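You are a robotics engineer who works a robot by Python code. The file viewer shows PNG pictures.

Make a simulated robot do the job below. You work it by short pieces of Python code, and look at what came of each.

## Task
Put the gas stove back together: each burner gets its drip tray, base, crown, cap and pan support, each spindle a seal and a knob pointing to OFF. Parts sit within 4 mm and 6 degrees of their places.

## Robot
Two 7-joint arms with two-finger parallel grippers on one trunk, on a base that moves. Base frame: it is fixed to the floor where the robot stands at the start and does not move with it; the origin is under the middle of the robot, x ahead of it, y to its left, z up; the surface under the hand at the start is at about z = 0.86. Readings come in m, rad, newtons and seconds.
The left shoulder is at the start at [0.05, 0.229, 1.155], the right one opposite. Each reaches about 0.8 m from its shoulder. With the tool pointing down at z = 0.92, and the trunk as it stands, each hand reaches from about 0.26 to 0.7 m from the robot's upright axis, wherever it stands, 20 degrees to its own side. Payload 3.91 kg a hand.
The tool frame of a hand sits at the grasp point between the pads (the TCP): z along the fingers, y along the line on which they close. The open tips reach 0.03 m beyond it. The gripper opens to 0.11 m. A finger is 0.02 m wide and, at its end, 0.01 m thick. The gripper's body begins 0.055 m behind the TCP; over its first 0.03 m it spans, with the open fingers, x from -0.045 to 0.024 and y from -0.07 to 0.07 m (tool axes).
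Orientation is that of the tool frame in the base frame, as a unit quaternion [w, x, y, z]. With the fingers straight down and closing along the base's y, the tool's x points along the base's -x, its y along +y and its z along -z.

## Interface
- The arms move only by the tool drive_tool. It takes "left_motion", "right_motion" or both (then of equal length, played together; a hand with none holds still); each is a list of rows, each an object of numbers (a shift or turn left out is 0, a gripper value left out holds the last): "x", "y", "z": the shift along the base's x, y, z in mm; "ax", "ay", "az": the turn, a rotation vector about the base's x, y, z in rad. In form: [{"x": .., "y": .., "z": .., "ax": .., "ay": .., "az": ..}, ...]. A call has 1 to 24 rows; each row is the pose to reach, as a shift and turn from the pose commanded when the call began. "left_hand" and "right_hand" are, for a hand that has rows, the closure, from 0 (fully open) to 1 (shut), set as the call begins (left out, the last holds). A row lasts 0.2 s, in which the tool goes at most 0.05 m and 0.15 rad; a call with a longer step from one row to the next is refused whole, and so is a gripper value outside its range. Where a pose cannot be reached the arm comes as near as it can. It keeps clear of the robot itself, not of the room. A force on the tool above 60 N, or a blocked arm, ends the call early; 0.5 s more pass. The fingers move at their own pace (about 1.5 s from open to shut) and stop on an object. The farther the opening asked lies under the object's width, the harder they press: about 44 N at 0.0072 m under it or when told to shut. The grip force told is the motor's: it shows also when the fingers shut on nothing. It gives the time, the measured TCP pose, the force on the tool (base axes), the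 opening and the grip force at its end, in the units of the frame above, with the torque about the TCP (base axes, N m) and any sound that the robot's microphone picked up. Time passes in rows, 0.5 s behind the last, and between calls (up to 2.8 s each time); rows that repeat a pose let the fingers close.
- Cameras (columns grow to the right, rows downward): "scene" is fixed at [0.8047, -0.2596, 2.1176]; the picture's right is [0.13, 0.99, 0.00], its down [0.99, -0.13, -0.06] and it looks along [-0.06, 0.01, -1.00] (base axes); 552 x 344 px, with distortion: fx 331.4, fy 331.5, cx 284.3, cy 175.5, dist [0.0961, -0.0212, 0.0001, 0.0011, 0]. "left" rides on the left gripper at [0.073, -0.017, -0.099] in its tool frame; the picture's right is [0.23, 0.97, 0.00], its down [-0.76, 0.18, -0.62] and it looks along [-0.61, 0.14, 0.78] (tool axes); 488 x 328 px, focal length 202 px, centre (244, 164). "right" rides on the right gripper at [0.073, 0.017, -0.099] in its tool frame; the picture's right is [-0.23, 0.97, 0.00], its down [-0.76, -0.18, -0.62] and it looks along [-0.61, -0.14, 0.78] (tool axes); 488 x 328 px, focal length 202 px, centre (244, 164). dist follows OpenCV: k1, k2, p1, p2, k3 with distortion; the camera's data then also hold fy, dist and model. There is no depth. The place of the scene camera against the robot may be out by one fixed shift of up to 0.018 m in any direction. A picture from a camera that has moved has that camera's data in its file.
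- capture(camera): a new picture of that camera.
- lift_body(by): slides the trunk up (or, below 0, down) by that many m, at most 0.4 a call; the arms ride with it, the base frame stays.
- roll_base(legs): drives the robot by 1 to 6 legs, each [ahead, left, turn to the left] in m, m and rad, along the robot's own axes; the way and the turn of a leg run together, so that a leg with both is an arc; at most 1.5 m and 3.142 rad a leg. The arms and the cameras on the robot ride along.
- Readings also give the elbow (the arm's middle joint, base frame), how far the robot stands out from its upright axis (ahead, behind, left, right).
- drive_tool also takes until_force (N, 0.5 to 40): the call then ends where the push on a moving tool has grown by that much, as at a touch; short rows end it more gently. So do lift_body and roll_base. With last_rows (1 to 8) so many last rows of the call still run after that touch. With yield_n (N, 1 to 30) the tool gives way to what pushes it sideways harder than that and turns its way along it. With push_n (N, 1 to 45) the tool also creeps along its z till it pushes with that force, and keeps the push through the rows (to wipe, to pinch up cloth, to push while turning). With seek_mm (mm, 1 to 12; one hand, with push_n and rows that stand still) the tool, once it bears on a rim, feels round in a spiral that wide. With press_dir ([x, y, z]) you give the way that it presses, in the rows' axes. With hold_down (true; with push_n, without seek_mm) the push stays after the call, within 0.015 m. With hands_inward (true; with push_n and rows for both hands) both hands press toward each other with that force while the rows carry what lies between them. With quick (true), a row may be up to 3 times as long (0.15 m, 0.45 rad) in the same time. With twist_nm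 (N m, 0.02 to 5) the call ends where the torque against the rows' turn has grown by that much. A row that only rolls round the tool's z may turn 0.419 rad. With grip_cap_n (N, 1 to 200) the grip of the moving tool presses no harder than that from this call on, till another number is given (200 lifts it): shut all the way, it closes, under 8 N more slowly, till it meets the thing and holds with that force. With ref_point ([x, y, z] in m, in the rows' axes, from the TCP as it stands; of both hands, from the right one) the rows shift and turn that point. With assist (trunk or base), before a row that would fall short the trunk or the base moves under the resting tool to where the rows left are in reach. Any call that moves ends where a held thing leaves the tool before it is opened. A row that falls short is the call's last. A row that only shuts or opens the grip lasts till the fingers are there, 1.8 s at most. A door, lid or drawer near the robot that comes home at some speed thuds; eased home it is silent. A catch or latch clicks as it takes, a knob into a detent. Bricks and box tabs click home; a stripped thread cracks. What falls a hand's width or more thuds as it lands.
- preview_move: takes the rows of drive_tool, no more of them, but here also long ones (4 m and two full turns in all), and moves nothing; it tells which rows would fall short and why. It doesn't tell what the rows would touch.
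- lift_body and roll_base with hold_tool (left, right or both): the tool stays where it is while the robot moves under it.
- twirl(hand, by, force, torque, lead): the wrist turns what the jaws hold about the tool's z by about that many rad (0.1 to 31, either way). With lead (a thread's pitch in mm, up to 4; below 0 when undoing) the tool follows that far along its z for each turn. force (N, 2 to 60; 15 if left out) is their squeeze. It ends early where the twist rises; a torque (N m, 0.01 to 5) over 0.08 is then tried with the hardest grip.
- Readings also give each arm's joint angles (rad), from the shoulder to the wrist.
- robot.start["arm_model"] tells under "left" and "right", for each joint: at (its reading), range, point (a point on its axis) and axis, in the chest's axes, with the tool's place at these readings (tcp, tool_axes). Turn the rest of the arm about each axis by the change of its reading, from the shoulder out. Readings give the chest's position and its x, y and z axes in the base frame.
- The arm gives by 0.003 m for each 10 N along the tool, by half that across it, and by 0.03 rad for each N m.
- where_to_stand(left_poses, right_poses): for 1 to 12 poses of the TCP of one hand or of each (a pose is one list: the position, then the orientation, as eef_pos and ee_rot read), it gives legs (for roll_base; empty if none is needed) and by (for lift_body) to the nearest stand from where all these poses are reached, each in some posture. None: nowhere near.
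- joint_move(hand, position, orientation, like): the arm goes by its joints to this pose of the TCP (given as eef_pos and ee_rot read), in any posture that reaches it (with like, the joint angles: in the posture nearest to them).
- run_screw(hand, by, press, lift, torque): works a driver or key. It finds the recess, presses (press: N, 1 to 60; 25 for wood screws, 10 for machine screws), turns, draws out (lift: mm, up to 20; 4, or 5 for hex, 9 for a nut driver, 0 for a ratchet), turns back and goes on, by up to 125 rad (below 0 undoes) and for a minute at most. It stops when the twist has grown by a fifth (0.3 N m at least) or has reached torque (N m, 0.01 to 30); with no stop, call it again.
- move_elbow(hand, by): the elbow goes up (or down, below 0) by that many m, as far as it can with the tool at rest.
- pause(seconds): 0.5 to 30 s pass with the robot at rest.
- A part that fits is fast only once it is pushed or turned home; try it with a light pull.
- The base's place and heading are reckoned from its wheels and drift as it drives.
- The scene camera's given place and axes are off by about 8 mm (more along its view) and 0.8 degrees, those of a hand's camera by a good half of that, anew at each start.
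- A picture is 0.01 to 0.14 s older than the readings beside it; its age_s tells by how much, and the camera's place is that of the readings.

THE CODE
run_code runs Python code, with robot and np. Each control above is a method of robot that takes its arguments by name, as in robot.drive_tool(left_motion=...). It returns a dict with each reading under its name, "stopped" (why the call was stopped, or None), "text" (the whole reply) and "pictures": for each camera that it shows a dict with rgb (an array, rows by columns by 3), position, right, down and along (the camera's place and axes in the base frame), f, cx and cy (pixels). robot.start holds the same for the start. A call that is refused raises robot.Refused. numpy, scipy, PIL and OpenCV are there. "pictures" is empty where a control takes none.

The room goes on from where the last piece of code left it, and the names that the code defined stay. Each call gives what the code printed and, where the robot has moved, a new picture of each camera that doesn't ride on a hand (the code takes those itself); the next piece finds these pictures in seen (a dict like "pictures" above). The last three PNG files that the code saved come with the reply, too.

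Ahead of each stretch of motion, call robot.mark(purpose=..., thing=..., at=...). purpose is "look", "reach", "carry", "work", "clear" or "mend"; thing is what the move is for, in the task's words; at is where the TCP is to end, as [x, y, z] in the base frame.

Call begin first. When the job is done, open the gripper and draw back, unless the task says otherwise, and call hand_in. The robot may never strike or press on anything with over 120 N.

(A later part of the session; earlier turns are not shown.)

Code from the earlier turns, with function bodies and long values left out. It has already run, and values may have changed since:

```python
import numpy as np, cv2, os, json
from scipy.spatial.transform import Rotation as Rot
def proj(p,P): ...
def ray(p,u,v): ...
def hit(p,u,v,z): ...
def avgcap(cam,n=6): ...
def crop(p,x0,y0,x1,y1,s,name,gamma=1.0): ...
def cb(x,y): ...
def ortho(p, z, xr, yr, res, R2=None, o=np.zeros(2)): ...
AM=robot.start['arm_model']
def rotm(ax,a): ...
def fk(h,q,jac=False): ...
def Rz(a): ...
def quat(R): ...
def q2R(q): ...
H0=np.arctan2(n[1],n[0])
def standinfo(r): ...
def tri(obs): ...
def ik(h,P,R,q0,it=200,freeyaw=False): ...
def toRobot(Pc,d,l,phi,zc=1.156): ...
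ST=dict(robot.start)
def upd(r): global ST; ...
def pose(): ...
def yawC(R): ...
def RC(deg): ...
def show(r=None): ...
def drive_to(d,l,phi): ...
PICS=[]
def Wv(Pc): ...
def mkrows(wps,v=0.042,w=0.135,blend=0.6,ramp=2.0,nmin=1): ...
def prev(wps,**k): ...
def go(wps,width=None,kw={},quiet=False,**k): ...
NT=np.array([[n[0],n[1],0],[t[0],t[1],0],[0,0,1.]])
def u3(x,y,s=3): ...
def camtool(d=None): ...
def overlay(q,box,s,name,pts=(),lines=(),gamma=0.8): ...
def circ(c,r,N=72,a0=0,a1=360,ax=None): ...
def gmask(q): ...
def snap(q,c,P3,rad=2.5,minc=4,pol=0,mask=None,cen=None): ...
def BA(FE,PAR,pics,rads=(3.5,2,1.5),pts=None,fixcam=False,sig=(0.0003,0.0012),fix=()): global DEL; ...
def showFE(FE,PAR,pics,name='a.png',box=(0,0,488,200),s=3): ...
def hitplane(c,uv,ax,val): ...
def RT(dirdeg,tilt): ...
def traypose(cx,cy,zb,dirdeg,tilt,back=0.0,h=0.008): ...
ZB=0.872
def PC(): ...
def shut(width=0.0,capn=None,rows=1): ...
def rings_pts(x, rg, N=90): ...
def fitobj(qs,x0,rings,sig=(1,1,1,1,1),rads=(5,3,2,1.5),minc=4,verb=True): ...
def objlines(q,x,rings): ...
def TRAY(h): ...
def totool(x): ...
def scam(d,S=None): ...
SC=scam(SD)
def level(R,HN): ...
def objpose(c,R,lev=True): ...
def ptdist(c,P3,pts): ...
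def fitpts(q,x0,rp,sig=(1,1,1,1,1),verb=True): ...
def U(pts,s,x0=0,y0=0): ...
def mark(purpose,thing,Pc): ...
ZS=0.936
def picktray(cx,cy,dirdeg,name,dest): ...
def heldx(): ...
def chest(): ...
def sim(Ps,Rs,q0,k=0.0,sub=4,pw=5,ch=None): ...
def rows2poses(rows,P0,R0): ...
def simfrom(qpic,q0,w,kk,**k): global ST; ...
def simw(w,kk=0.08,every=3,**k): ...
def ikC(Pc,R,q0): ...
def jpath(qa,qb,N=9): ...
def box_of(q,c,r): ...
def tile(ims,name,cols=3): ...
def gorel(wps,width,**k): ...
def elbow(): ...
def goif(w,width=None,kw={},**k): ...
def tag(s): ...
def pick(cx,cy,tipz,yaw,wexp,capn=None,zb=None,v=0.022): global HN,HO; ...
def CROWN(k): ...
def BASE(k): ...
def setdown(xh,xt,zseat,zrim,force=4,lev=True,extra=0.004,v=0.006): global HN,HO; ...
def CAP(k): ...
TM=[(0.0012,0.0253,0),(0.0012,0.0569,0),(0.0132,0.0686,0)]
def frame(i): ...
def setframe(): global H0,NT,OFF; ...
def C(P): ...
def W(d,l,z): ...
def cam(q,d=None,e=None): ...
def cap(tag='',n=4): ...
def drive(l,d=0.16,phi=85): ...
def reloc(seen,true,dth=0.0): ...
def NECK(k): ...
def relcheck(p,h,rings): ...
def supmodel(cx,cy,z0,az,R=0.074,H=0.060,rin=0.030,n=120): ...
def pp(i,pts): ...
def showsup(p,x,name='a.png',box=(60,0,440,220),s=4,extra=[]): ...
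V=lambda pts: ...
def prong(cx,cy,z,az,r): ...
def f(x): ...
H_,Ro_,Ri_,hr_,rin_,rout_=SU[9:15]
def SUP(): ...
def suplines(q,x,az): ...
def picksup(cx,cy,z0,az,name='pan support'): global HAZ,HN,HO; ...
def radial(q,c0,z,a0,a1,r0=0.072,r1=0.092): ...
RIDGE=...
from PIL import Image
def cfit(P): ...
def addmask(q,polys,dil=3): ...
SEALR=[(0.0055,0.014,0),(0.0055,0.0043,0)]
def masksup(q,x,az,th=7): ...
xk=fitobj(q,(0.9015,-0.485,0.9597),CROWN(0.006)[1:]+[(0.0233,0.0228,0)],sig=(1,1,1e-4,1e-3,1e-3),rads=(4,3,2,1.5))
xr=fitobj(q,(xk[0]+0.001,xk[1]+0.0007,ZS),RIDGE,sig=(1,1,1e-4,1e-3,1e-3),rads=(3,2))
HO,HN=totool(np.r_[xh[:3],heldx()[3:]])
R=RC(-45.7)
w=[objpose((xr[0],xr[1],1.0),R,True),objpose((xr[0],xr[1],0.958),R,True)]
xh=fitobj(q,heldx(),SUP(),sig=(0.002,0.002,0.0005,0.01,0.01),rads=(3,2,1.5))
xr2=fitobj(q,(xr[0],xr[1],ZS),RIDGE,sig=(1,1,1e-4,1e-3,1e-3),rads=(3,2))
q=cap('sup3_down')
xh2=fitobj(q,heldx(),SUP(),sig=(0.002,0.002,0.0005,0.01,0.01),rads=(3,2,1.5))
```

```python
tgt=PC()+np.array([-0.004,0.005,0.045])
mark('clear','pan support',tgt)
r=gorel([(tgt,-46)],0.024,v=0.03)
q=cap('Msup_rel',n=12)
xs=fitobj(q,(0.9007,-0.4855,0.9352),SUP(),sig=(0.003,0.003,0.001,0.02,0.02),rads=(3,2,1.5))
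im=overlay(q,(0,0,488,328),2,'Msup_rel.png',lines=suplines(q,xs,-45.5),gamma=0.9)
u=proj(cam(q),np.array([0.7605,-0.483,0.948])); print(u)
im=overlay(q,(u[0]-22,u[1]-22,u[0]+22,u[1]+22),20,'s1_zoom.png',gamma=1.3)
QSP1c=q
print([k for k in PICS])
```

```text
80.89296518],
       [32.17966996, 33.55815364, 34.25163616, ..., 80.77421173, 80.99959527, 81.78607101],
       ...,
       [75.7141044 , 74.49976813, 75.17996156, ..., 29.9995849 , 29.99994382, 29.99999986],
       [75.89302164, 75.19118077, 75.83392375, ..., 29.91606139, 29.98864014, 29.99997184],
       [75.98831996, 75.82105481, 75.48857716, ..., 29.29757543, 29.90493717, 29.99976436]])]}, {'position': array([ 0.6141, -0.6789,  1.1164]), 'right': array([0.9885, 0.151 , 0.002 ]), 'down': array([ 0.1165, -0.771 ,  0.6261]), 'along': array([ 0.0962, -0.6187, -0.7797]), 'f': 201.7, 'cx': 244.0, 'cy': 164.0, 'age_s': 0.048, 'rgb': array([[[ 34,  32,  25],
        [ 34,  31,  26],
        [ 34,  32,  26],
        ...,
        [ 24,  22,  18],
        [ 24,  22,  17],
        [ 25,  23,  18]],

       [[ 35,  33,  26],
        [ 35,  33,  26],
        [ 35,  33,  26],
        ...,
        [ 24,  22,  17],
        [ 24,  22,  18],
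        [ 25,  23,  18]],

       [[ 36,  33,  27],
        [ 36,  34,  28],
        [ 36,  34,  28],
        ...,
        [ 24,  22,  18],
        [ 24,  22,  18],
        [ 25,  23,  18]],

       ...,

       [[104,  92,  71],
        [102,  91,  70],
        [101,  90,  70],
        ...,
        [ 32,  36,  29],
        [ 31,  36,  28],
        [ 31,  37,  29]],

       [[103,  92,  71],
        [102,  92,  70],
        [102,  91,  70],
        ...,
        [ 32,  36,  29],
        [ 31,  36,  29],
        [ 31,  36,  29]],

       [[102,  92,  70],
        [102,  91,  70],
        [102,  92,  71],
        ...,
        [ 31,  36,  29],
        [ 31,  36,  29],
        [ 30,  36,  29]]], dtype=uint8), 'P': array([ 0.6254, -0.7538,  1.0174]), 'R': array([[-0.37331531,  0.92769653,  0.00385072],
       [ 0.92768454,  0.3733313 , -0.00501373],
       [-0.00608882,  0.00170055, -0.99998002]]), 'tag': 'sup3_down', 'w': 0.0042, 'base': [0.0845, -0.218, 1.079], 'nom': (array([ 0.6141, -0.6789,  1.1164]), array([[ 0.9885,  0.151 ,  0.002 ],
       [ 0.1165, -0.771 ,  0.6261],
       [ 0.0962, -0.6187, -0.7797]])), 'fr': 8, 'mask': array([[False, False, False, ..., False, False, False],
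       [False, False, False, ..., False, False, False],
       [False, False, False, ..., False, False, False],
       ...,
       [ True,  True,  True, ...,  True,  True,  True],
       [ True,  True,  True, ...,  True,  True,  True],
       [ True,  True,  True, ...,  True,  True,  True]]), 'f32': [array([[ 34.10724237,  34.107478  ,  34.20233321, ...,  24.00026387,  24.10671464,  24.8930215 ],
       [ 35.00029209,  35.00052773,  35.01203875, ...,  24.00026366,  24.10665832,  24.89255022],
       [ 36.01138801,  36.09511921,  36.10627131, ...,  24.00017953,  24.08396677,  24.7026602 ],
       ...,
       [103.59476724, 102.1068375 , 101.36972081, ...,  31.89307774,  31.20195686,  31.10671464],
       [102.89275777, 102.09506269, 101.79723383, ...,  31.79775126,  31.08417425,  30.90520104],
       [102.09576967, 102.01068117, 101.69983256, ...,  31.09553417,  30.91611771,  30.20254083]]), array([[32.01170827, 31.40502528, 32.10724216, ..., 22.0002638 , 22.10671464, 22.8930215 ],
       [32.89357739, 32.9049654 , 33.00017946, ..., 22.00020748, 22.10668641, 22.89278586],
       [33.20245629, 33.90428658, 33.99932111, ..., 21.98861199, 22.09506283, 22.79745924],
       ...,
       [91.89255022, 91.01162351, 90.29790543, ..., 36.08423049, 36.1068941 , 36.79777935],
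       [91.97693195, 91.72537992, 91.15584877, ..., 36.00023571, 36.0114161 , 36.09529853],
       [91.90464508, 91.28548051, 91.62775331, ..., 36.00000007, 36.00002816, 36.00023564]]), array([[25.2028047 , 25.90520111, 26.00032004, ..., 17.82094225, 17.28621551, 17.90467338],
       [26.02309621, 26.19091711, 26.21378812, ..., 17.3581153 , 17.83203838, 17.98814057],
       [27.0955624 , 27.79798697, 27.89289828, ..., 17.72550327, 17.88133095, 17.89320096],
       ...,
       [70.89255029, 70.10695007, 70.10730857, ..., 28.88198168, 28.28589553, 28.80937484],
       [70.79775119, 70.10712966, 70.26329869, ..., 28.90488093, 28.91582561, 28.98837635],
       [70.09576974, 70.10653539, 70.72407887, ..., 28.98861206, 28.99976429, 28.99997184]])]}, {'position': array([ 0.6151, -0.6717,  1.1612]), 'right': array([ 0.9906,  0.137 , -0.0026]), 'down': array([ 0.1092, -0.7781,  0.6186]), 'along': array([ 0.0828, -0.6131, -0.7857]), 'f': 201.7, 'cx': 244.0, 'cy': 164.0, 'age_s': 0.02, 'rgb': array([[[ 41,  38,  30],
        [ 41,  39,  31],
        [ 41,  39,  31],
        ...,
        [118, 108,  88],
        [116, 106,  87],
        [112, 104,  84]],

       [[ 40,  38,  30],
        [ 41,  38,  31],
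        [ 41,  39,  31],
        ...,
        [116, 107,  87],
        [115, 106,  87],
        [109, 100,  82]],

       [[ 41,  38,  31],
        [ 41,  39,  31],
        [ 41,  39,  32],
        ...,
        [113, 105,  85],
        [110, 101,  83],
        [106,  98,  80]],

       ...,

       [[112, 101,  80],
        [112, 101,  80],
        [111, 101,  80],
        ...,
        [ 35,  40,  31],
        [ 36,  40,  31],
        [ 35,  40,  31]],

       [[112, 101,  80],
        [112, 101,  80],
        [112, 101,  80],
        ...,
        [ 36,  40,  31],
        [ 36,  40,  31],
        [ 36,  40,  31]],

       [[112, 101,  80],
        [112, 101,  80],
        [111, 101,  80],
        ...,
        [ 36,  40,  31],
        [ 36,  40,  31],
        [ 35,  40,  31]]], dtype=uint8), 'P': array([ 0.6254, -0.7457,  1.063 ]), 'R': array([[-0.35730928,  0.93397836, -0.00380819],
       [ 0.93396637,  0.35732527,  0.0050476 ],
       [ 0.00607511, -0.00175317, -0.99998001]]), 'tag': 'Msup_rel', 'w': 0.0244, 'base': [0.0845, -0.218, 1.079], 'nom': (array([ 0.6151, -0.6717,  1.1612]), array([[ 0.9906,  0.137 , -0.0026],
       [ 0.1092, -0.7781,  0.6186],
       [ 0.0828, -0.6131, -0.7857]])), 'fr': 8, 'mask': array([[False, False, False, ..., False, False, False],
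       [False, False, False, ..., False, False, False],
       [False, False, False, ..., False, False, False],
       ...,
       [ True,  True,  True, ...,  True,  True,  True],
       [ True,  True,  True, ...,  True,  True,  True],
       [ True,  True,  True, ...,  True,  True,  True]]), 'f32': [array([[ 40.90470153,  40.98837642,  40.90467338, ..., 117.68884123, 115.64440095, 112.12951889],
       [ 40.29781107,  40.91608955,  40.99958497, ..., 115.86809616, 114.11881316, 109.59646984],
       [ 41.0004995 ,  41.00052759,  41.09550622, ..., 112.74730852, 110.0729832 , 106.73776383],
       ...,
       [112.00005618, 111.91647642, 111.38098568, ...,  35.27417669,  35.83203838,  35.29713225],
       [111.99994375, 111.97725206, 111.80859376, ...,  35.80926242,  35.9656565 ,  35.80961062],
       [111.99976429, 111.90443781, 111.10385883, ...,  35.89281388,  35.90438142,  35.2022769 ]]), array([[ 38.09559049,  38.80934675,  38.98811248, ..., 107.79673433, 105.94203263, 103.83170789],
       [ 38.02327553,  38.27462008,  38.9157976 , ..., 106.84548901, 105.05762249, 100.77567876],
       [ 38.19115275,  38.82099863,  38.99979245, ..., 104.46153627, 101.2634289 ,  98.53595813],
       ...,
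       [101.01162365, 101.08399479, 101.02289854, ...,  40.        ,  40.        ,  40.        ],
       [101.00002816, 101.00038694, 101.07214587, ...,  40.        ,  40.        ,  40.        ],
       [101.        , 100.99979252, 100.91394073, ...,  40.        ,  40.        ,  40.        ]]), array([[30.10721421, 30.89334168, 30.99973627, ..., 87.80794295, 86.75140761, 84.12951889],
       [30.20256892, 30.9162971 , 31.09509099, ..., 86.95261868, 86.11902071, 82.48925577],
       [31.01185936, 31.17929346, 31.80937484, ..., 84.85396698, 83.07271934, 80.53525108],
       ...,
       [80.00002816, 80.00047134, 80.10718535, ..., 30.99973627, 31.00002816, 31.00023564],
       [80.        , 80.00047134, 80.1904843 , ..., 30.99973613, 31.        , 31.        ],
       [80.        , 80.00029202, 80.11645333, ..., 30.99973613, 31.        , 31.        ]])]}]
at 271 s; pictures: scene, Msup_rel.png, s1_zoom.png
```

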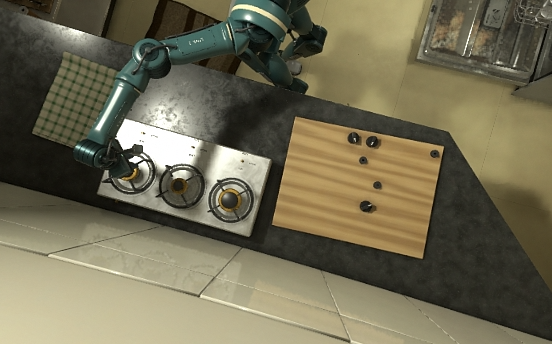

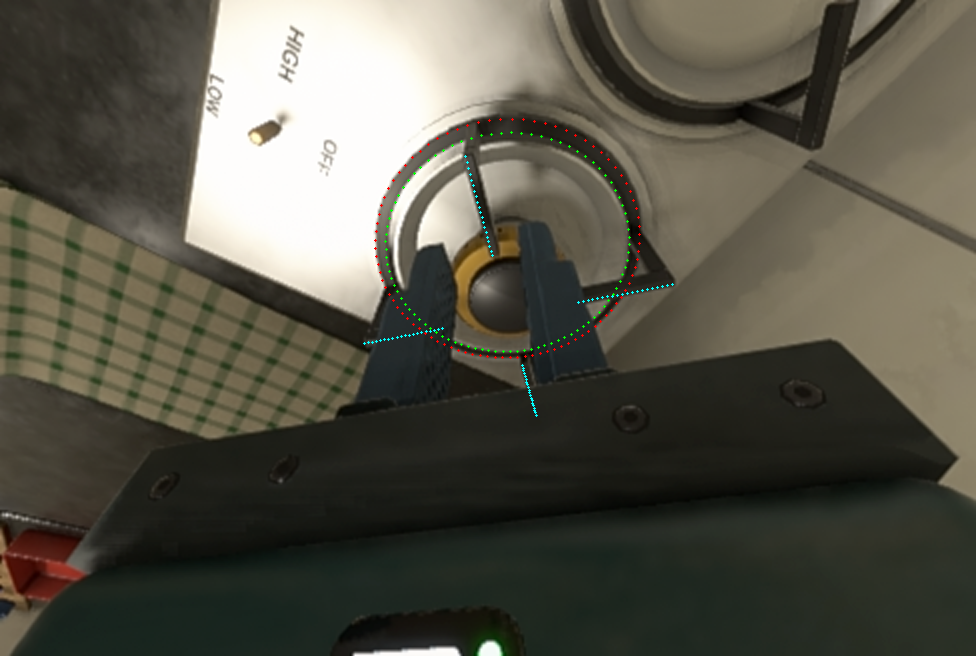

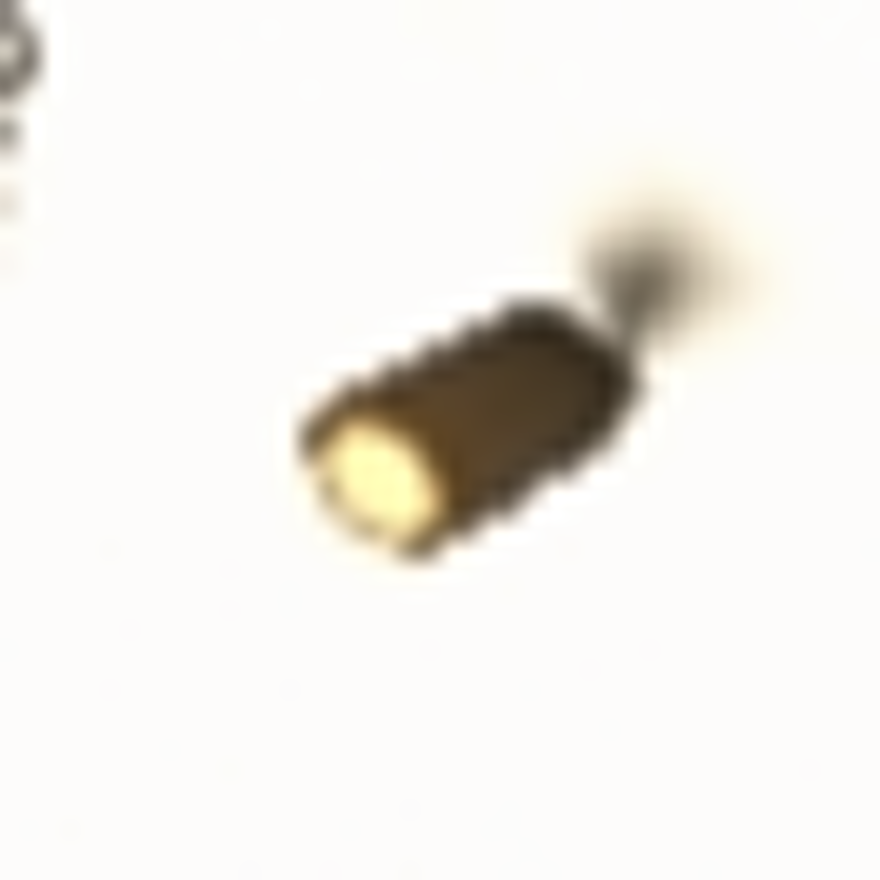

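```python
def rect(q,cx,cy,z,half,px=400,gamma=1.0):
    g=np.linspace(half,-half,px); N_,T_=np.meshgrid(cx+g,cy+g,indexing='ij')   # up=+n, left=+t
    uv=proj(cam(q),np.c_[N_.ravel(),T_.ravel(),np.full(N_.size,z)]).reshape(px,px,2).astype(np.float32)
    im=cv2.remap(q['rgb'],uv[...,0],uv[...,1],cv2.INTER_CUBIC)
    return (255*(im/255.)**gamma).astype(np.uint8)
SPN={'s1':(0.7605,-0.483),'s2':(0.7624,-0.302),'s3':(0.7637,-0.121)}
L=[]
for i,p_ in enumerate(PICS):
    if 'w' not in p_ or 'fr' not in p_: continue
    c_=cam(p_)
    for k,s in SPN.items():
        X=np.array([s[0],s[1],0.955]); d=X-c_['position']; zc=d@c_['along']
        if zc<0.05: continue
        u=proj(c_,X)
        if 8<u[0]<480 and 8<u[1]<200:
            if 'mask' not in p_: p_['mask']=gmask(p_)
            if not p_['mask'][int(u[1]),int(u[0])]:
                L.append((round(zc,3),i,p_['tag'],k,round(np.degrees(np.arctan2(np.hypot(d[0],d[1]),-d[2]))),round(np.degrees(np.arctan2(-d[1],-d[0])))))
L.sort()
for l in L[:30]: print(l)
```

```text
(0.147, 53, 'sup1 down', 's2', 38, 51)
(0.147, 57, 'sup2 down', 's3', 38, 50)
(0.149, 73, 'sup3_down', 's1', 36, 52)
(0.168, 72, 'sup3_hover', 's1', 33, 52)
(0.169, 52, 'sup1 hover', 's2', 34, 51)
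(0.17, 56, 'sup2 hover', 's3', 34, 51)
(0.173, 60, 'crownM_over', 's2', 44, -33)
(0.174, 49, 'baseM seated', 's2', 42, -29)
(0.175, 15, 'baseL down', 's3', 57, 21)
(0.187, 19, 'crownL down', 's3', 53, 21)
(0.187, 54, 'sup1 seated', 's2', 31, 53)
(0.188, 58, 'Lsup_rel', 's3', 31, 53)
(0.191, 74, 'Msup_rel', 's1', 30, 55)
(0.195, 23, 'capL down', 's3', 51, 21)
(0.202, 40, 'crownS down', 's2', 54, 17)
(0.208, 14, 'baseL hover', 's3', 48, 20)
(0.211, 44, 'capS down2', 's2', 52, 17)
(0.213, 67, 'capM_down', 's1', 52, 16)
(0.214, 18, 'crownL hover', 's3', 47, 20)
(0.216, 43, 'capS down', 's2', 52, 18)
(0.219, 22, 'capL hover', 's3', 45, 20)
(0.222, 71, 'sup3_over', 's1', 25, 52)
(0.223, 35, 'baseS hover', 's2', 49, 17)
(0.225, 20, 'crownL seated', 's3', 45, 22)
(0.225, 24, 'capL seated', 's3', 45, 21)
(0.23, 39, 'crownS hover', 's2', 48, 17)
(0.23, 66, 'capM_hover', 's1', 48, 16)
(0.238, 42, 'capS hover', 's2', 47, 17)
(0.239, 45, 'capS seated', 's2', 46, 18)
(0.267, 52, 'sup1 hover', 's1', 57, 74)
at 271 s; pictures: none, as the robot has not moved
```

```python
ims=[]
for i,k in [(73,'s1'),(72,'s1'),(67,'s1'),(53,'s2'),(60,'s2'),(49,'s2'),(57,'s3'),(56,'s3'),(15,'s3')]:
    p_=PICS[i]; s=SPN[k]
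    im=rect(p_,s[0],s[1],0.955,0.018,px=330,gamma=0.9).copy()
    cv2.putText(im,f'{k} {i}',(5,20),0,0.6,(255,0,0),2); ims.append(im)
Image.fromarray(np.vstack([np.hstack(ims[j*3:j*3+3]) for j in range(3)])).save('sp_rect.png')
ims=[]
for i,k in [(73,'s1'),(72,'s1'),(67,'s1'),(53,'s2'),(60,'s2'),(49,'s2'),(57,'s3'),(56,'s3'),(15,'s3')]:
    p_=PICS[i]; s=SPN[k]; u=proj(cam(p_),np.array([s[0],s[1],0.947]))
    u=np.clip(u,20,[467,300])
    im=overlay(p_,(u[0]-20,u[1]-20,u[0]+20,u[1]+20),8,None,gamma=0.8)
    cv2.putText(im,f'{k} {i}',(5,20),0,0.6,(255,0,0),2); ims.append(im)
Image.fromarray(np.vstack([np.hstack(ims[j*3:j*3+3]) for j in range(3)])).save('sp_raw.png')
```

```text
at 271 s; pictures: sp_rect.png, sp_raw.png
```

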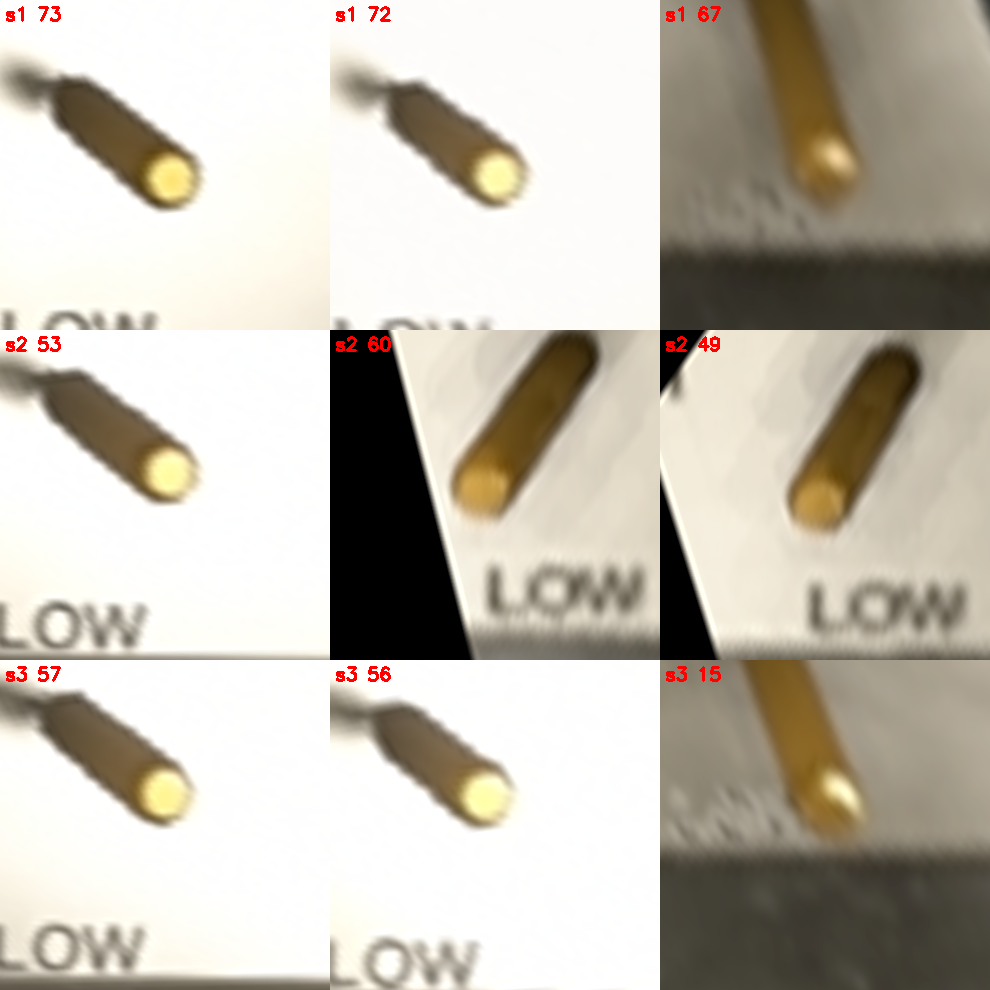

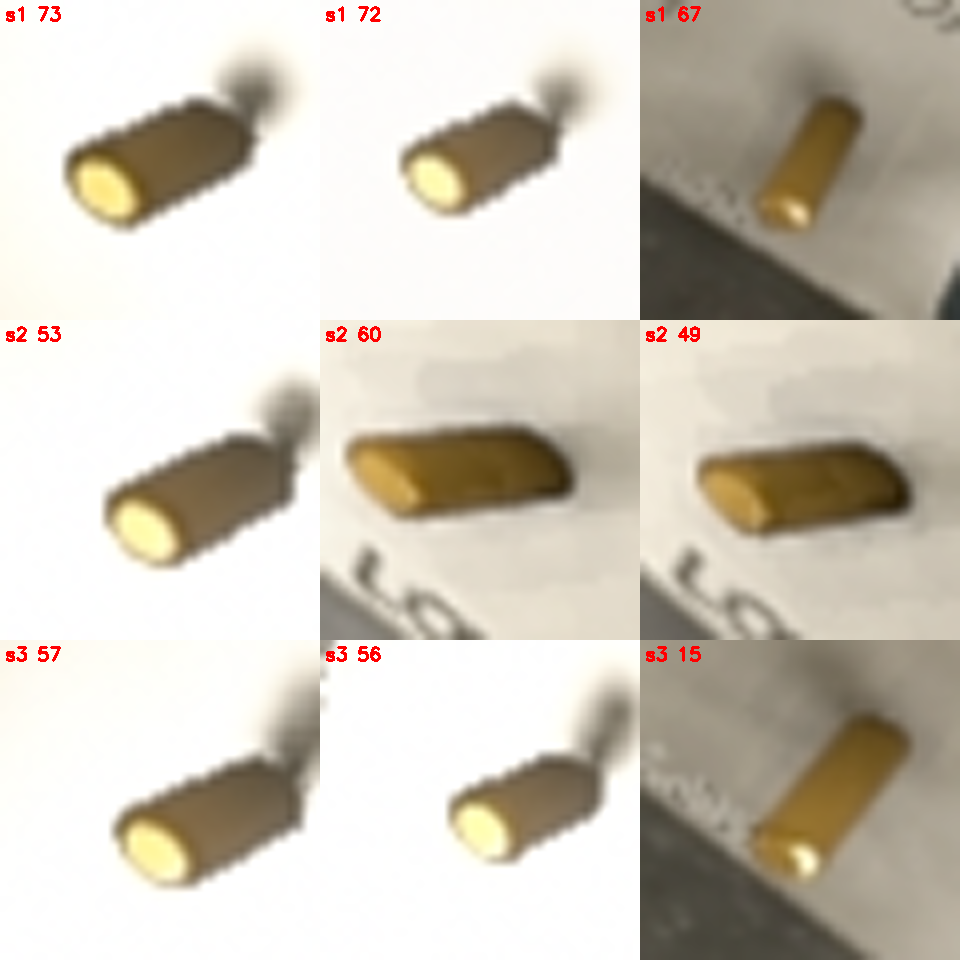

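```python
c=(0.640,0.304)
mark('reach','seal',(c[0],c[1],0.9032))
w=[((0.84,-0.20,1.07),-75),((0.79,0.02,1.055),-110),((c[0]+0.02,c[1]-0.03,0.985),-146),((c[0],c[1],0.94),-150)]
o=simw(w,every=3,v=0.044)
r=goif(w,width=0.044,v=0.044)
q=cap('seal1_pre')
xc=fitobj(q,(c[0],c[1],ZB),SEALR,sig=(1,1,1e-4,1e-3,1e-3),rads=(8,5,3,2,1.5))
im=overlay(q,(0,0,488,328),2,'seal1_pre.png',lines=objlines(q,xc,SEALR))
u=proj(cam(q),xc[:3]); im=overlay(q,(u[0]-30,u[1]-25,u[0]+30,u[1]+30),14,'seal1_prez.png',lines=objlines(q,xc,SEALR+[(0,0.014,0)]),gamma=0.5)
QSE1=q
```

```text
[[ 1.33  2.52 -1.43  0.93 -1.41  1.7  -2.4   0.57 -0.39  1.21  0.  ]
 [ 1.46  2.52 -1.29  1.36 -1.53  1.8  -1.74  0.57 -0.39  1.19  0.  ]
 [ 1.4   2.39 -1.25  1.6  -1.44  1.77 -1.08  0.6  -0.37  1.2   0.  ]
 [ 1.29  2.17 -1.17  1.72 -1.39  1.7  -0.38  0.65 -0.31  1.21  0.  ]
 [ 1.16  1.86 -1.03  1.72 -1.43  1.7   0.25  0.69 -0.23  1.19  0.  ]
 [ 1.14  1.49 -0.96  1.65 -1.59  1.76  0.78  0.71 -0.12  1.15  0.  ]
 [ 1.2   1.11 -1.02  1.41 -1.77  1.76  1.14  0.68 -0.02  1.11  0.  ]
 [ 1.19  1.02 -1.06  1.33 -1.8   1.69  1.2   0.67  0.01  1.1   0.  ]]
rows 21 min elbow z 1.098 max err 0.0002 max dq 0.24
rows 21 min elbow z 1.098 max err 0.0002 max dq 0.24
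21 rows: every row is in reach
t 275.2 stop None C [0.6395 0.3046 0.9393] yaw -149.6 tilt [0.18 0.07] F [-0.6, -1.1, 0.2] T [-0.03, 0.0, -0.04] w 0.0442 0.1 q [1.066, 0.965, -0.848, 1.325, -1.922, 1.78, 1.166]
fit [637.5 305.9 872. ] tilt [0. 0.] sd [0.1 0.1 0.1] [0.1 0.1] n 173 med 0.12
at 275 s; pictures: scene, seal1_pre.png, seal1_prez.png
```

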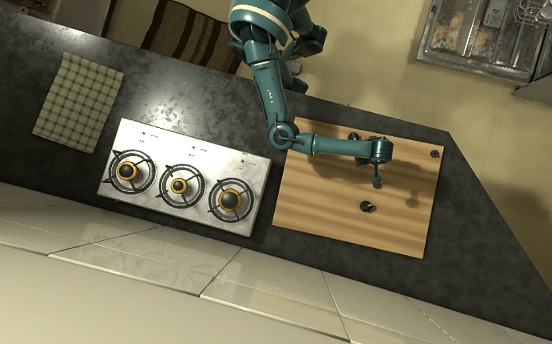

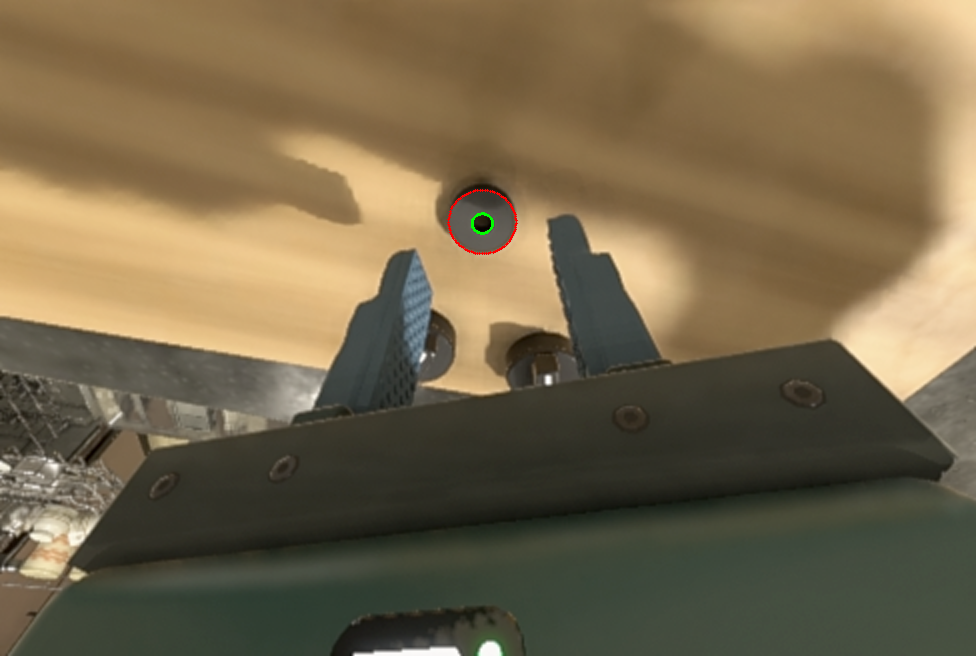

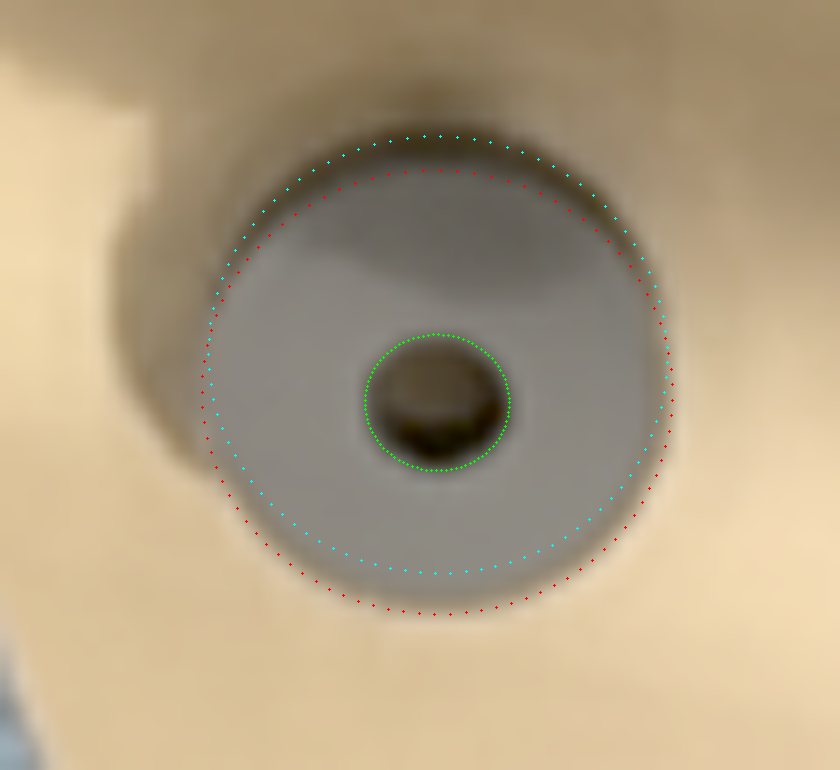

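```python
SEALR=[(0.006,0.0139,0),(0.006,0.0042,0)]
xc=fitobj(q,xc[:3],SEALR,sig=(1,1,1e-4,1e-3,1e-3),rads=(2,1.5))
def pickseal(xc,yaw,tipz=0.8738):
    global HO,HN
    go([((xc[0],xc[1],tipz+0.048),yaw),((xc[0],xc[1],tipz+0.03),yaw)],v=0.012,kw=dict(until_force=4))
    shut(0.0,capn=20)
    P,R=pose(); Rc=NT@R
    off=Rc.T@(np.array([xc[0],xc[1],ZB])-PC()); print('object in tool frame',(off*1e3).round(1))
    HO=np.array([off[0],0,off[2]]); HN=Rc.T@np.array([0,0,1.])
pickseal(xc,-150)
q=cap('seal1_grip')
xh=fitobj(q,heldx(),SEALR,sig=(0.002,0.002,0.002,0.05,0.05),rads=(4,3,2,1.5))
u=proj(cam(q),xh[:3]); im=overlay(q,(u[0]-45,u[1]-35,u[0]+45,u[1]+40),10,'seal1_grip.png',lines=objlines(q,xh,SEALR),gamma=0.5)
```

```text
fit [637.7 306.  872. ] tilt [-0.  0.] sd [0.1 0.1 0.1] [0.1 0.1] n 173 med 0.11
t 277.2 stop None C [0.6399 0.3056 0.9029] yaw -150.0 tilt [-0.48 -0.13] F [-0.2, 0.1, -0.1] T [-0.01, -0.02, 0.0] w 0.0442 0.1 q [1.007, 0.953, -0.862, 1.3, -1.932, 1.703, 1.162]
t 278.6 stop None C [0.6398 0.3055 0.9029] yaw -150.0 tilt [-0.48 -0.13] F [-0.2, -0.1, 0.2] T [-0.04, -0.01, 0.03] w 0.0256 17.6 q [1.007, 0.953, -0.862, 1.3, -1.932, 1.703, 1.162]
object in tool frame [-1.2 -1.4 30.9]
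fit [639.2 305.8 872.2] tilt [-0.1  0.9] sd [0.8 0.3 1.2] [1.6 1.4] n 123 med 0.12
at 279 s; pictures: scene, seal1_grip.png
```

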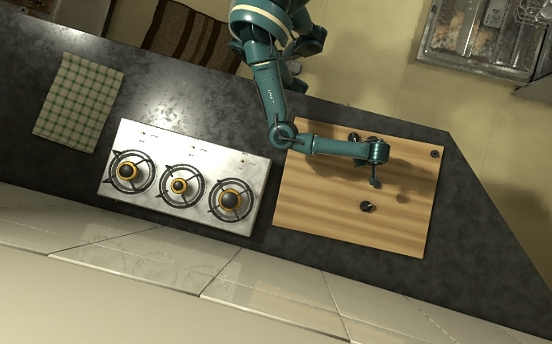

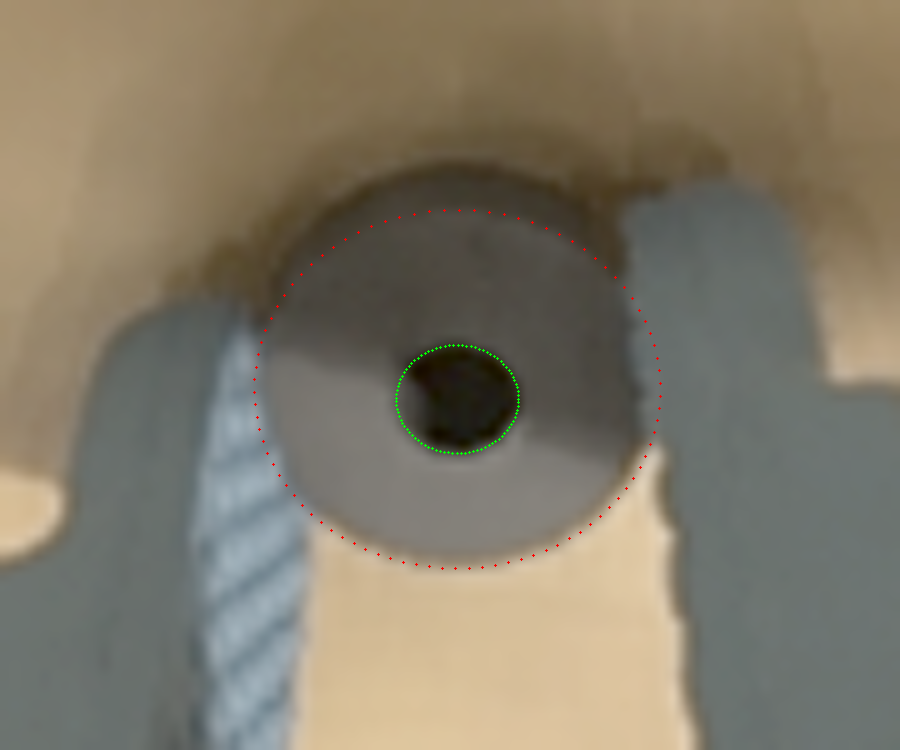

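```python
SPR=[(0.0,0.0033,0)]
def toppt(q,X,r=6):
    u=proj(cam(q),np.array(X)); x0,y0=int(round(u[0]))-r,int(round(u[1]))-r
    im=q['rgb'][y0:y0+2*r+1,x0:x0+2*r+1].astype(float)
    wv=np.clip((im[...,1]-im[...,2])-35,0,None)*(im[...,1]>150)
    yy,xx=np.mgrid[:2*r+1,:2*r+1]
    return np.array([x0+(wv*xx).sum()/wv.sum(),y0+(wv*yy).sum()/wv.sum()])
obs=[]
for i in (71,72,73,74):
    u=toppt(PICS[i],(0.759,-0.483,0.956)); obs.append((cam(PICS[i]),u)); print(i,(hit(cam(PICS[i]),u[0],u[1],0.956)*1e3).round(1))
print(tri(obs))
s=np.array([0.7595,-0.4835])
p=PC()
w=[((p[0],p[1],0.95),-150),((0.68,0.24,1.005),-152),((0.77,0.0,1.035),-160),((0.775,-0.25,1.035),-170),((s[0]-0.002,s[1]+0.02,1.03),-180),((s[0]-0.008,s[1],1.012),-180)]
o=simw(w,every=3,v=0.045); r=prev(w,v=0.045)
```

```text
71 [ 760.  -482.4  956. ]
72 [ 759.7 -482.8  956. ]
73 [ 759.4 -483.1  956. ]
74 [ 759.9 -481.7  956. ]
(array([ 0.76088564, -0.48105752,  0.95906177]), [array([ 0.1, -0.2]), array([ 0. , -0.3]), array([ 0.1, -0.4]), array([-0.2,  0.7])])
[[ 1.03  0.97 -0.87  1.3  -1.92  1.72  1.16  0.66  0.01  1.07  0.  ]
 [ 1.08  1.21 -0.81  1.51 -1.76  1.85  1.19  0.69 -0.05  1.11  0.  ]
 [ 0.95  1.7  -0.84  1.75 -1.47  1.66  1.14  0.7  -0.18  1.18  0.  ]
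 [ 1.01  2.13 -1.08  1.84 -1.29  1.49  0.9   0.65 -0.28  1.24  0.  ]
 [ 1.14  2.48 -1.31  1.91 -1.26  1.44  0.68  0.58 -0.36  1.26  0.  ]
 [ 1.68  2.53 -1.32  1.7  -1.62  1.9   0.47  0.56 -0.4   1.13  0.04]
 [ 1.65  2.53 -1.24  1.19 -1.77  1.9   0.04  0.56 -0.4   1.14  0.09]
 [ 1.77  2.53 -1.06  0.83 -2.14  1.9  -0.37  0.56 -0.4   1.12  0.08]
 [ 1.77  2.53 -1.06  0.83 -2.14  1.9  -0.37  0.56 -0.4   1.12  0.08]]
rows 22 min elbow z 1.068 max err 0.0867 max dq 0.3
22 rows: right hand would fall short: row 16, 17, 18, 19, 20, 21, 22 (row 16: joint 2, 6 at its end (1 is at the shoulder); short by 0.038 m and 0.035 rad; another posture of the arm reaches the last pose; with assist the robot looks for a place from which the rows are in reach)
at 279 s; pictures: scene
```

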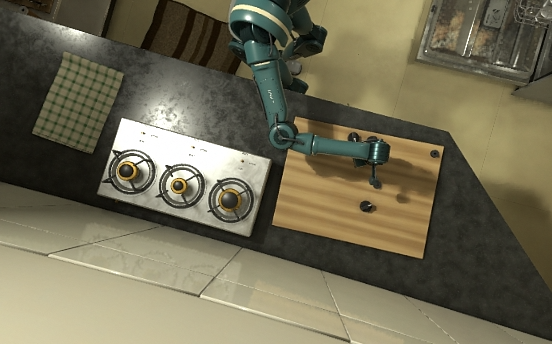

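```python
cp,cR=chest()
p_,Rt,J,pts=fk('right',np.array(ST['right_joint angles']),True)
print([C(cR@x+cp).round(3) for x in pts])
```

```text
[array([ 0.331, -0.131,  1.154]), array([ 0.395, -0.137,  1.154]), array([ 0.474, -0.099,  1.126]), array([0.653, 0.008, 1.063]), array([0.661, 0.106, 1.068]), array([0.638, 0.307, 1.094]), array([0.638, 0.307, 1.039])]
at 279 s; pictures: none, as the robot has not moved
```

```python
def basenow():
    x,y,h=ST['robot x, y, heading']; b=C(np.array([x,y,0])); return b[0],b[1],np.degrees(h-H0)
def chestat(d,l,phi,dz=0):
    cp,cR=chest(); x,y,h=ST['robot x, y, heading']; th=H0+np.radians(phi)-h
    o=W(d,l,0); return o+Rz(th)@(cp-np.array([x,y,0]))+[0,0,dz], Rz(th)@cR
RG_=np.array(AM['right']['range']); LO=RG_[:,0]+0.04; HI=RG_[:,1]-0.04; HI[5]=1.9; LO[5]=-1.9
def ikall(Pc,yaw,ch,n=60,seed=0,R=None):
    rng=np.random.default_rng(seed); cp,cR=ch; P=cR.T@(Wv(Pc)-cp); R=cR.T@(RC(yaw) if R is None else R); out=[]
    for k in range(n):
        q=rng.uniform(LO,HI)
        for it in range(40):
            p_,Rt,J,pts=fk('right',q,True); e=np.r_[P-p_,Rot.from_matrix(R@Rt.T).as_rotvec()*0.3]
            if np.linalg.norm(e)<1e-4: break
            J=J*np.array([1,1,1,.3,.3,.3])[:,None]
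            dq=J.T@np.linalg.solve(J@J.T+1e-3*np.eye(6),e); dq*=min(1,0.5/np.abs(dq).max()); q=np.clip(q+dq,LO,HI)
        else: continue
        out.append(np.r_[q,C(cR@pts[3]+cp)])
    return np.array(out)
print(basenow())
for l,phi,dz in [(-0.166,84.5,0),(-0.3,85,0),(-0.4,85,0),(-0.5,85,0),(-0.166,65,0),(-0.166,85,0.1),(-0.166,85,-0.1)]:
    o=ikall((0.76,-0.483,0.99),-180,chestat(0.163,l,phi,dz),n=80)
    print(l,phi,dz,len(o))
    if len(o):
        o=o[np.argsort(o[:,0])]; print(o[::max(1,len(o)//5)].round(2))
```

```text
(0.16239741193766233, -0.16658158763743877, 84.4594192509032)
-0.166 84.5 0 36
[[-1.11  1.56 -2.12  1.33 -1.54 -1.66  1.7   0.7  -0.19  1.15]
 [ 0.57  1.59  2.51  1.33 -1.57 -1.63  1.7   0.7  -0.19  1.16]
 [ 1.44  1.58  1.62  1.33  1.59  1.65 -1.44  0.7  -0.19  1.16]
 [ 2.4   1.59  0.64  1.33  1.61  1.67 -1.44  0.7  -0.19  1.15]
 [ 2.85  1.82 -0.11  1.33  1.92  1.9  -1.39  0.69 -0.2   1.09]
 [ 2.88  1.71  0.    1.33 -1.38 -1.79  1.72  0.7  -0.2   1.12]]
-0.3 85 0 22
[[-1.04  2.03 -1.94  1.74 -1.77 -1.42  1.75  0.69 -0.19  1.22]
 [ 0.11  2.45 -2.16  1.74 -2.76 -0.78  2.32  0.6  -0.32  1.38]
 [ 1.43  1.17  1.57  1.74  1.6   1.71 -1.42  0.7  -0.19  1.14]
 [ 2.07  1.12  1.22  1.74 -1.76 -1.44  1.74  0.69 -0.19  1.22]
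 [ 2.54  1.01  1.03  1.74 -1.99 -1.19  1.82  0.67 -0.21  1.28]
 [ 2.93  0.86  0.96  1.74 -2.31 -0.95  2.    0.64 -0.26  1.34]]
-0.4 85 0 24
[[-1.06  2.34 -1.78  1.92  1.29  1.3  -1.23  0.65 -0.22  1.26]
 [ 1.2   0.86  1.59  1.92 -1.43 -1.9   1.87  0.66 -0.22  1.09]
 [ 1.2   0.86  1.59  1.92  1.72  1.9  -1.27  0.66 -0.22  1.09]
 [ 1.57  0.86  1.49  1.92  1.54  1.65 -1.29  0.66 -0.2   1.16]
 [ 2.15  0.79  1.35  1.92  1.26  1.25 -1.22  0.64 -0.22  1.27]
 [ 2.59  0.71  1.29  1.92 -2.2  -0.94  2.1   0.62 -0.27  1.35]]
-0.5 85 0 27
[[ 1.28  0.58  1.47  1.99 -1.45 -1.9   2.09  0.6  -0.25  1.09]
 [ 1.28  0.58  1.47  1.99 -1.45 -1.9   2.09  0.6  -0.25  1.09]
 [ 1.54  2.5  -1.48  1.99 -1.52  1.62  0.98  0.58 -0.72  1.16]
 [ 1.88  2.48 -1.51  1.99 -1.7   1.9   0.97  0.58 -0.71  1.09]
 [ 1.88  2.48 -1.51  1.99  1.45 -1.9  -2.17  0.58 -0.71  1.09]
 [ 2.56  0.52  1.57  1.99  0.84  0.84 -0.73  0.58 -0.34  1.37]]
-0.166 65 0 36
[[-1.08  2.19 -1.77  1.59  1.29  1.36 -1.4   0.69 -0.2   1.24]
 [ 0.43  2.47 -1.79  1.59 -0.39  0.86 -0.35  0.54 -0.39  1.36]
 [ 1.12  0.99  1.62  1.59  1.82  1.9  -1.41  0.7  -0.2   1.09]
 [ 1.84  2.52 -1.42  1.59 -1.79  1.88  0.16  0.47 -0.51  1.09]
 [ 2.32  0.91  1.32  1.59  1.12  1.21 -1.34  0.68 -0.21  1.28]
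 [ 2.93  0.8   1.28  1.59 -2.6  -0.9   2.13  0.62 -0.28  1.35]]
-0.166 85 0.1 31
[[-1.11  0.27  1.81  1.3  -2.11  1.78 -0.2   0.47 -0.41  1.13]
 [-0.58  1.49 -2.4   1.3   1.59  1.4  -1.43  0.7  -0.19  1.23]
 [ 1.09  1.64  2.34  1.3   1.46  1.3  -1.43  0.7  -0.2   1.26]
 [ 1.65  1.63  1.73  1.3   1.51  1.34 -1.43  0.7  -0.2   1.25]
 [ 2.88  1.7   0.33  1.3   1.68  1.47 -1.43  0.7  -0.19  1.21]
 [ 2.92  2.11 -0.27  1.3   2.24  1.85 -1.27  0.66 -0.21  1.11]]
-0.166 85 -0.1 7
[[ 0.4   1.73  2.53  1.24 -1.65 -1.82  1.73  0.69 -0.2   1.11]
 [ 0.4   1.73  2.53  1.24 -1.65 -1.82  1.73  0.69 -0.2   1.11]
 [ 0.4   1.73  2.53  1.24 -1.65 -1.82  1.73  0.69 -0.2   1.11]
 [ 0.42  1.73  2.5   1.24  1.5   1.82 -1.41  0.69 -0.2   1.1 ]
 [ 0.57  1.71  2.31  1.24 -1.6  -1.86  1.73  0.7  -0.2   1.1 ]
 [ 0.66  1.7   2.19  1.24 -1.57 -1.87  1.73  0.7  -0.2   1.09]
 [ 0.76  1.69  2.07  1.24  1.59  1.89 -1.41  0.7  -0.2   1.09]]
at 279 s; pictures: none, as the robot has not moved
```

```python
print('start',C(np.zeros(3)).round(3), -np.degrees(H0))
print([l for l in robot.start['text'].split('\n') if 'stands' in l])
sc=avgcap('scene')
rgb=sc['rgb'] if isinstance(sc,dict) else sc
S_=dict(SC); S_['rgb']=rgb
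def foot(d,l,phi,z=0.25,a=0.3,b=0.245):
    P=np.array([[a,b],[a,-b],[-a,-b],[-a,b],[a,b]]); s=np.linspace(0,1,25)[:,None]
    P=np.concatenate([P[i]*(1-s)+P[i+1]*s for i in range(4)]); P=np.c_[P,np.zeros(len(P))]@Rz(np.radians(phi)).T+[d,l,z]
    return proj(SC,P)
im=overlay(S_,(100,0,552,160),2,'floor.png',lines=[foot(*basenow()),foot(0.055,-0.19,75),foot(0.055,0.13,75)],gamma=0.6)
st=dict(SC); st['rgb']=robot.start['pictures']['scene']['rgb']
im=overlay(st,(100,0,552,160),2,'floor0.png',gamma=0.6)
```

```text
start [0.001 0.002 0.   ] 22.63727315628738
['stands out: [0.453, 0.295, 0.418, 0.549]']
at 279 s; pictures: floor.png, floor0.png
```

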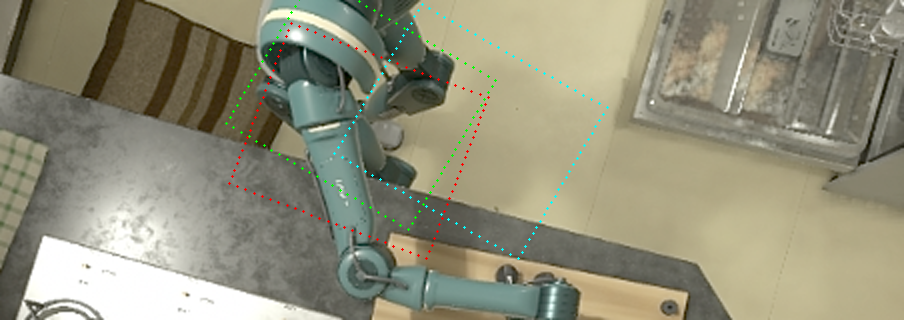

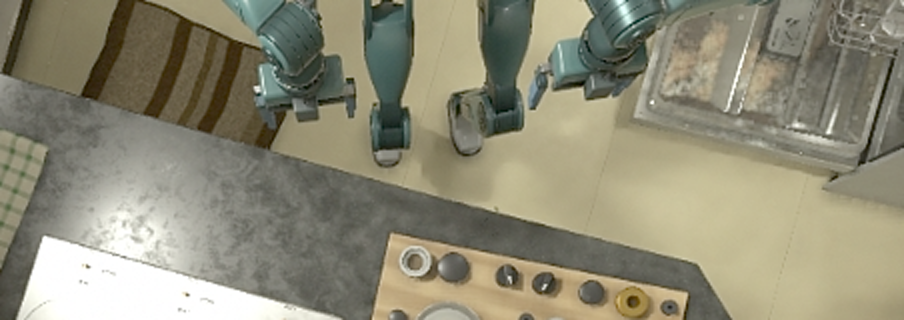

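```python
print([hit(SC,u,v,0.86).round(3) for u,v in [(240,248),(100,207)]])
def before(Pc,d,l,phi):
    """where the TCP must be now so that it is at Pc after driving to (d,l,phi)"""
    d0,l0,p0=basenow(); v=Rz(np.radians(p0-phi))@np.array([Pc[0]-d,Pc[1]-l,0]); return np.array([d0+v[0],l0+v[1],Pc[2]])
b=before((0.74,-0.47,1.05),0.06,-0.19,75); print(b)
p=PC()
w=[((p[0],p[1],0.95),-150),((0.69,0.23,1.01),-150),((0.81,-0.03,1.05),-150),(b,-150)]
o=simw(w,every=3,v=0.045); r=prev(w,v=0.045)
ch=chestat(0.06,-0.19,75)
Ps=[Wv(x) for x in np.linspace([0.74,-0.47,1.05],[0.76,-0.483,0.965],5)]
print(sim(Ps,[RC(-159.5)]*5,o[-1,:7],0.08,ch=ch).round(2))
```

```text
[array([ 1.074, -0.051,  0.86 ]), array([ 1.062, -0.588,  0.86 ])]
[ 0.87916867 -0.33101689  1.05      ]
[[ 1.03  0.97 -0.87  1.3  -1.92  1.72  1.16  0.66  0.01  1.07  0.  ]
 [ 1.09  1.21 -0.82  1.49 -1.77  1.85  1.14  0.69 -0.05  1.11  0.  ]
 [ 0.98  1.66 -0.83  1.68 -1.5   1.71  1.    0.7  -0.17  1.17  0.  ]
 [ 1.01  2.05 -1.03  1.71 -1.32  1.57  0.68  0.67 -0.27  1.23  0.  ]
 [ 1.11  2.31 -1.24  1.65 -1.27  1.53  0.33  0.62 -0.33  1.25  0.  ]
 [ 1.2   2.46 -1.39  1.44 -1.28  1.55 -0.04  0.58 -0.37  1.24  0.  ]
 [ 1.23  2.47 -1.46  1.18 -1.28  1.57 -0.32  0.58 -0.37  1.23  0.  ]
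 [ 1.23  2.47 -1.46  1.18 -1.28  1.57 -0.32  0.58 -0.37  1.23  0.  ]]
rows 19 min elbow z 1.068 max err 0.0002 max dq 0.16
19 rows: every row is in reach
[[ 1.23  2.47 -1.46  1.18 -1.28  1.57 -0.32  0.44 -0.46  1.23  0.  ]
 [ 1.26  2.45 -1.52  1.16 -1.29  1.53 -0.33  0.44 -0.46  1.22  0.  ]
 [ 1.29  2.43 -1.57  1.14 -1.3   1.5  -0.35  0.45 -0.46  1.21  0.  ]
 [ 1.33  2.4  -1.62  1.1  -1.31  1.46 -0.36  0.46 -0.46  1.2   0.  ]
 [ 1.37  2.37 -1.68  1.07 -1.32  1.42 -0.38  0.46 -0.46  1.19  0.  ]]
at 279 s; pictures: scene
```

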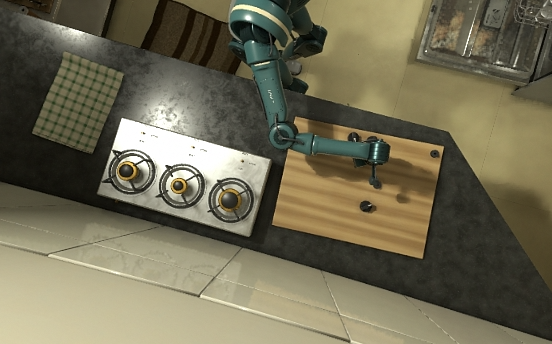

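```python
xh_seal=xh.copy(); HO,HN=totool(np.r_[xh[:3],0,0]); HO[1]=0; print((HO*1e3).round(1))
mark('carry','seal',(0.760,-0.483,0.967))
r=goif(w,v=0.045)
r=drive(-0.19,0.06,75)
q=cap('seal1_over')
xh=fitobj(q,heldx(),SEALR,sig=(0.002,0.002,0.001,0.05,0.05),rads=(4,3,2,1.5)); print(heldx())
im=overlay(q,(0,0,488,328),2,'seal1_over.png',lines=objlines(q,xh,SEALR)+objlines(q,np.r_[0.760,-0.4825,ZS,0,0],[(0,0.0033,0),(0.02,0.0033,0)]),gamma=0.9)
```

```text
[-0.   0.  30.7]
rows 19 min elbow z 1.068 max err 0.0002 max dq 0.16
19 rows: every row is in reach
t 282.8 stop None C [ 0.8768 -0.3301  1.0508] yaw -149.9 tilt [0.28 0.12] F [-0.3, -0.2, -0.3] T [-0.01, 0.05, -0.03] w 0.0256 16.6 q [1.218, 2.489, -1.464, 1.215, -1.272, 1.562, -0.309]
base [ 0.0623 -0.1895] 74.89 None
t 284.6 stop None C [ 0.74   -0.4674  1.0528] yaw -159.4 tilt [0.18 0.06] F [-1.0, -0.9, 0.6] T [0.03, 0.01, 0.02] w 0.0256 16.6 q [1.216, 2.487, -1.463, 1.213, -1.272, 1.562, -0.307]
fit [ 740.2 -466.7 1022.7] tilt [-0.1  2.8] sd [0.6 0.2 0.9] [2.1 2. ] n 98 med 0.22
[ 0.7400135  -0.46739588  1.02208401  0.00178496 -0.01216247]
at 285 s; pictures: scene, seal1_over.png
```

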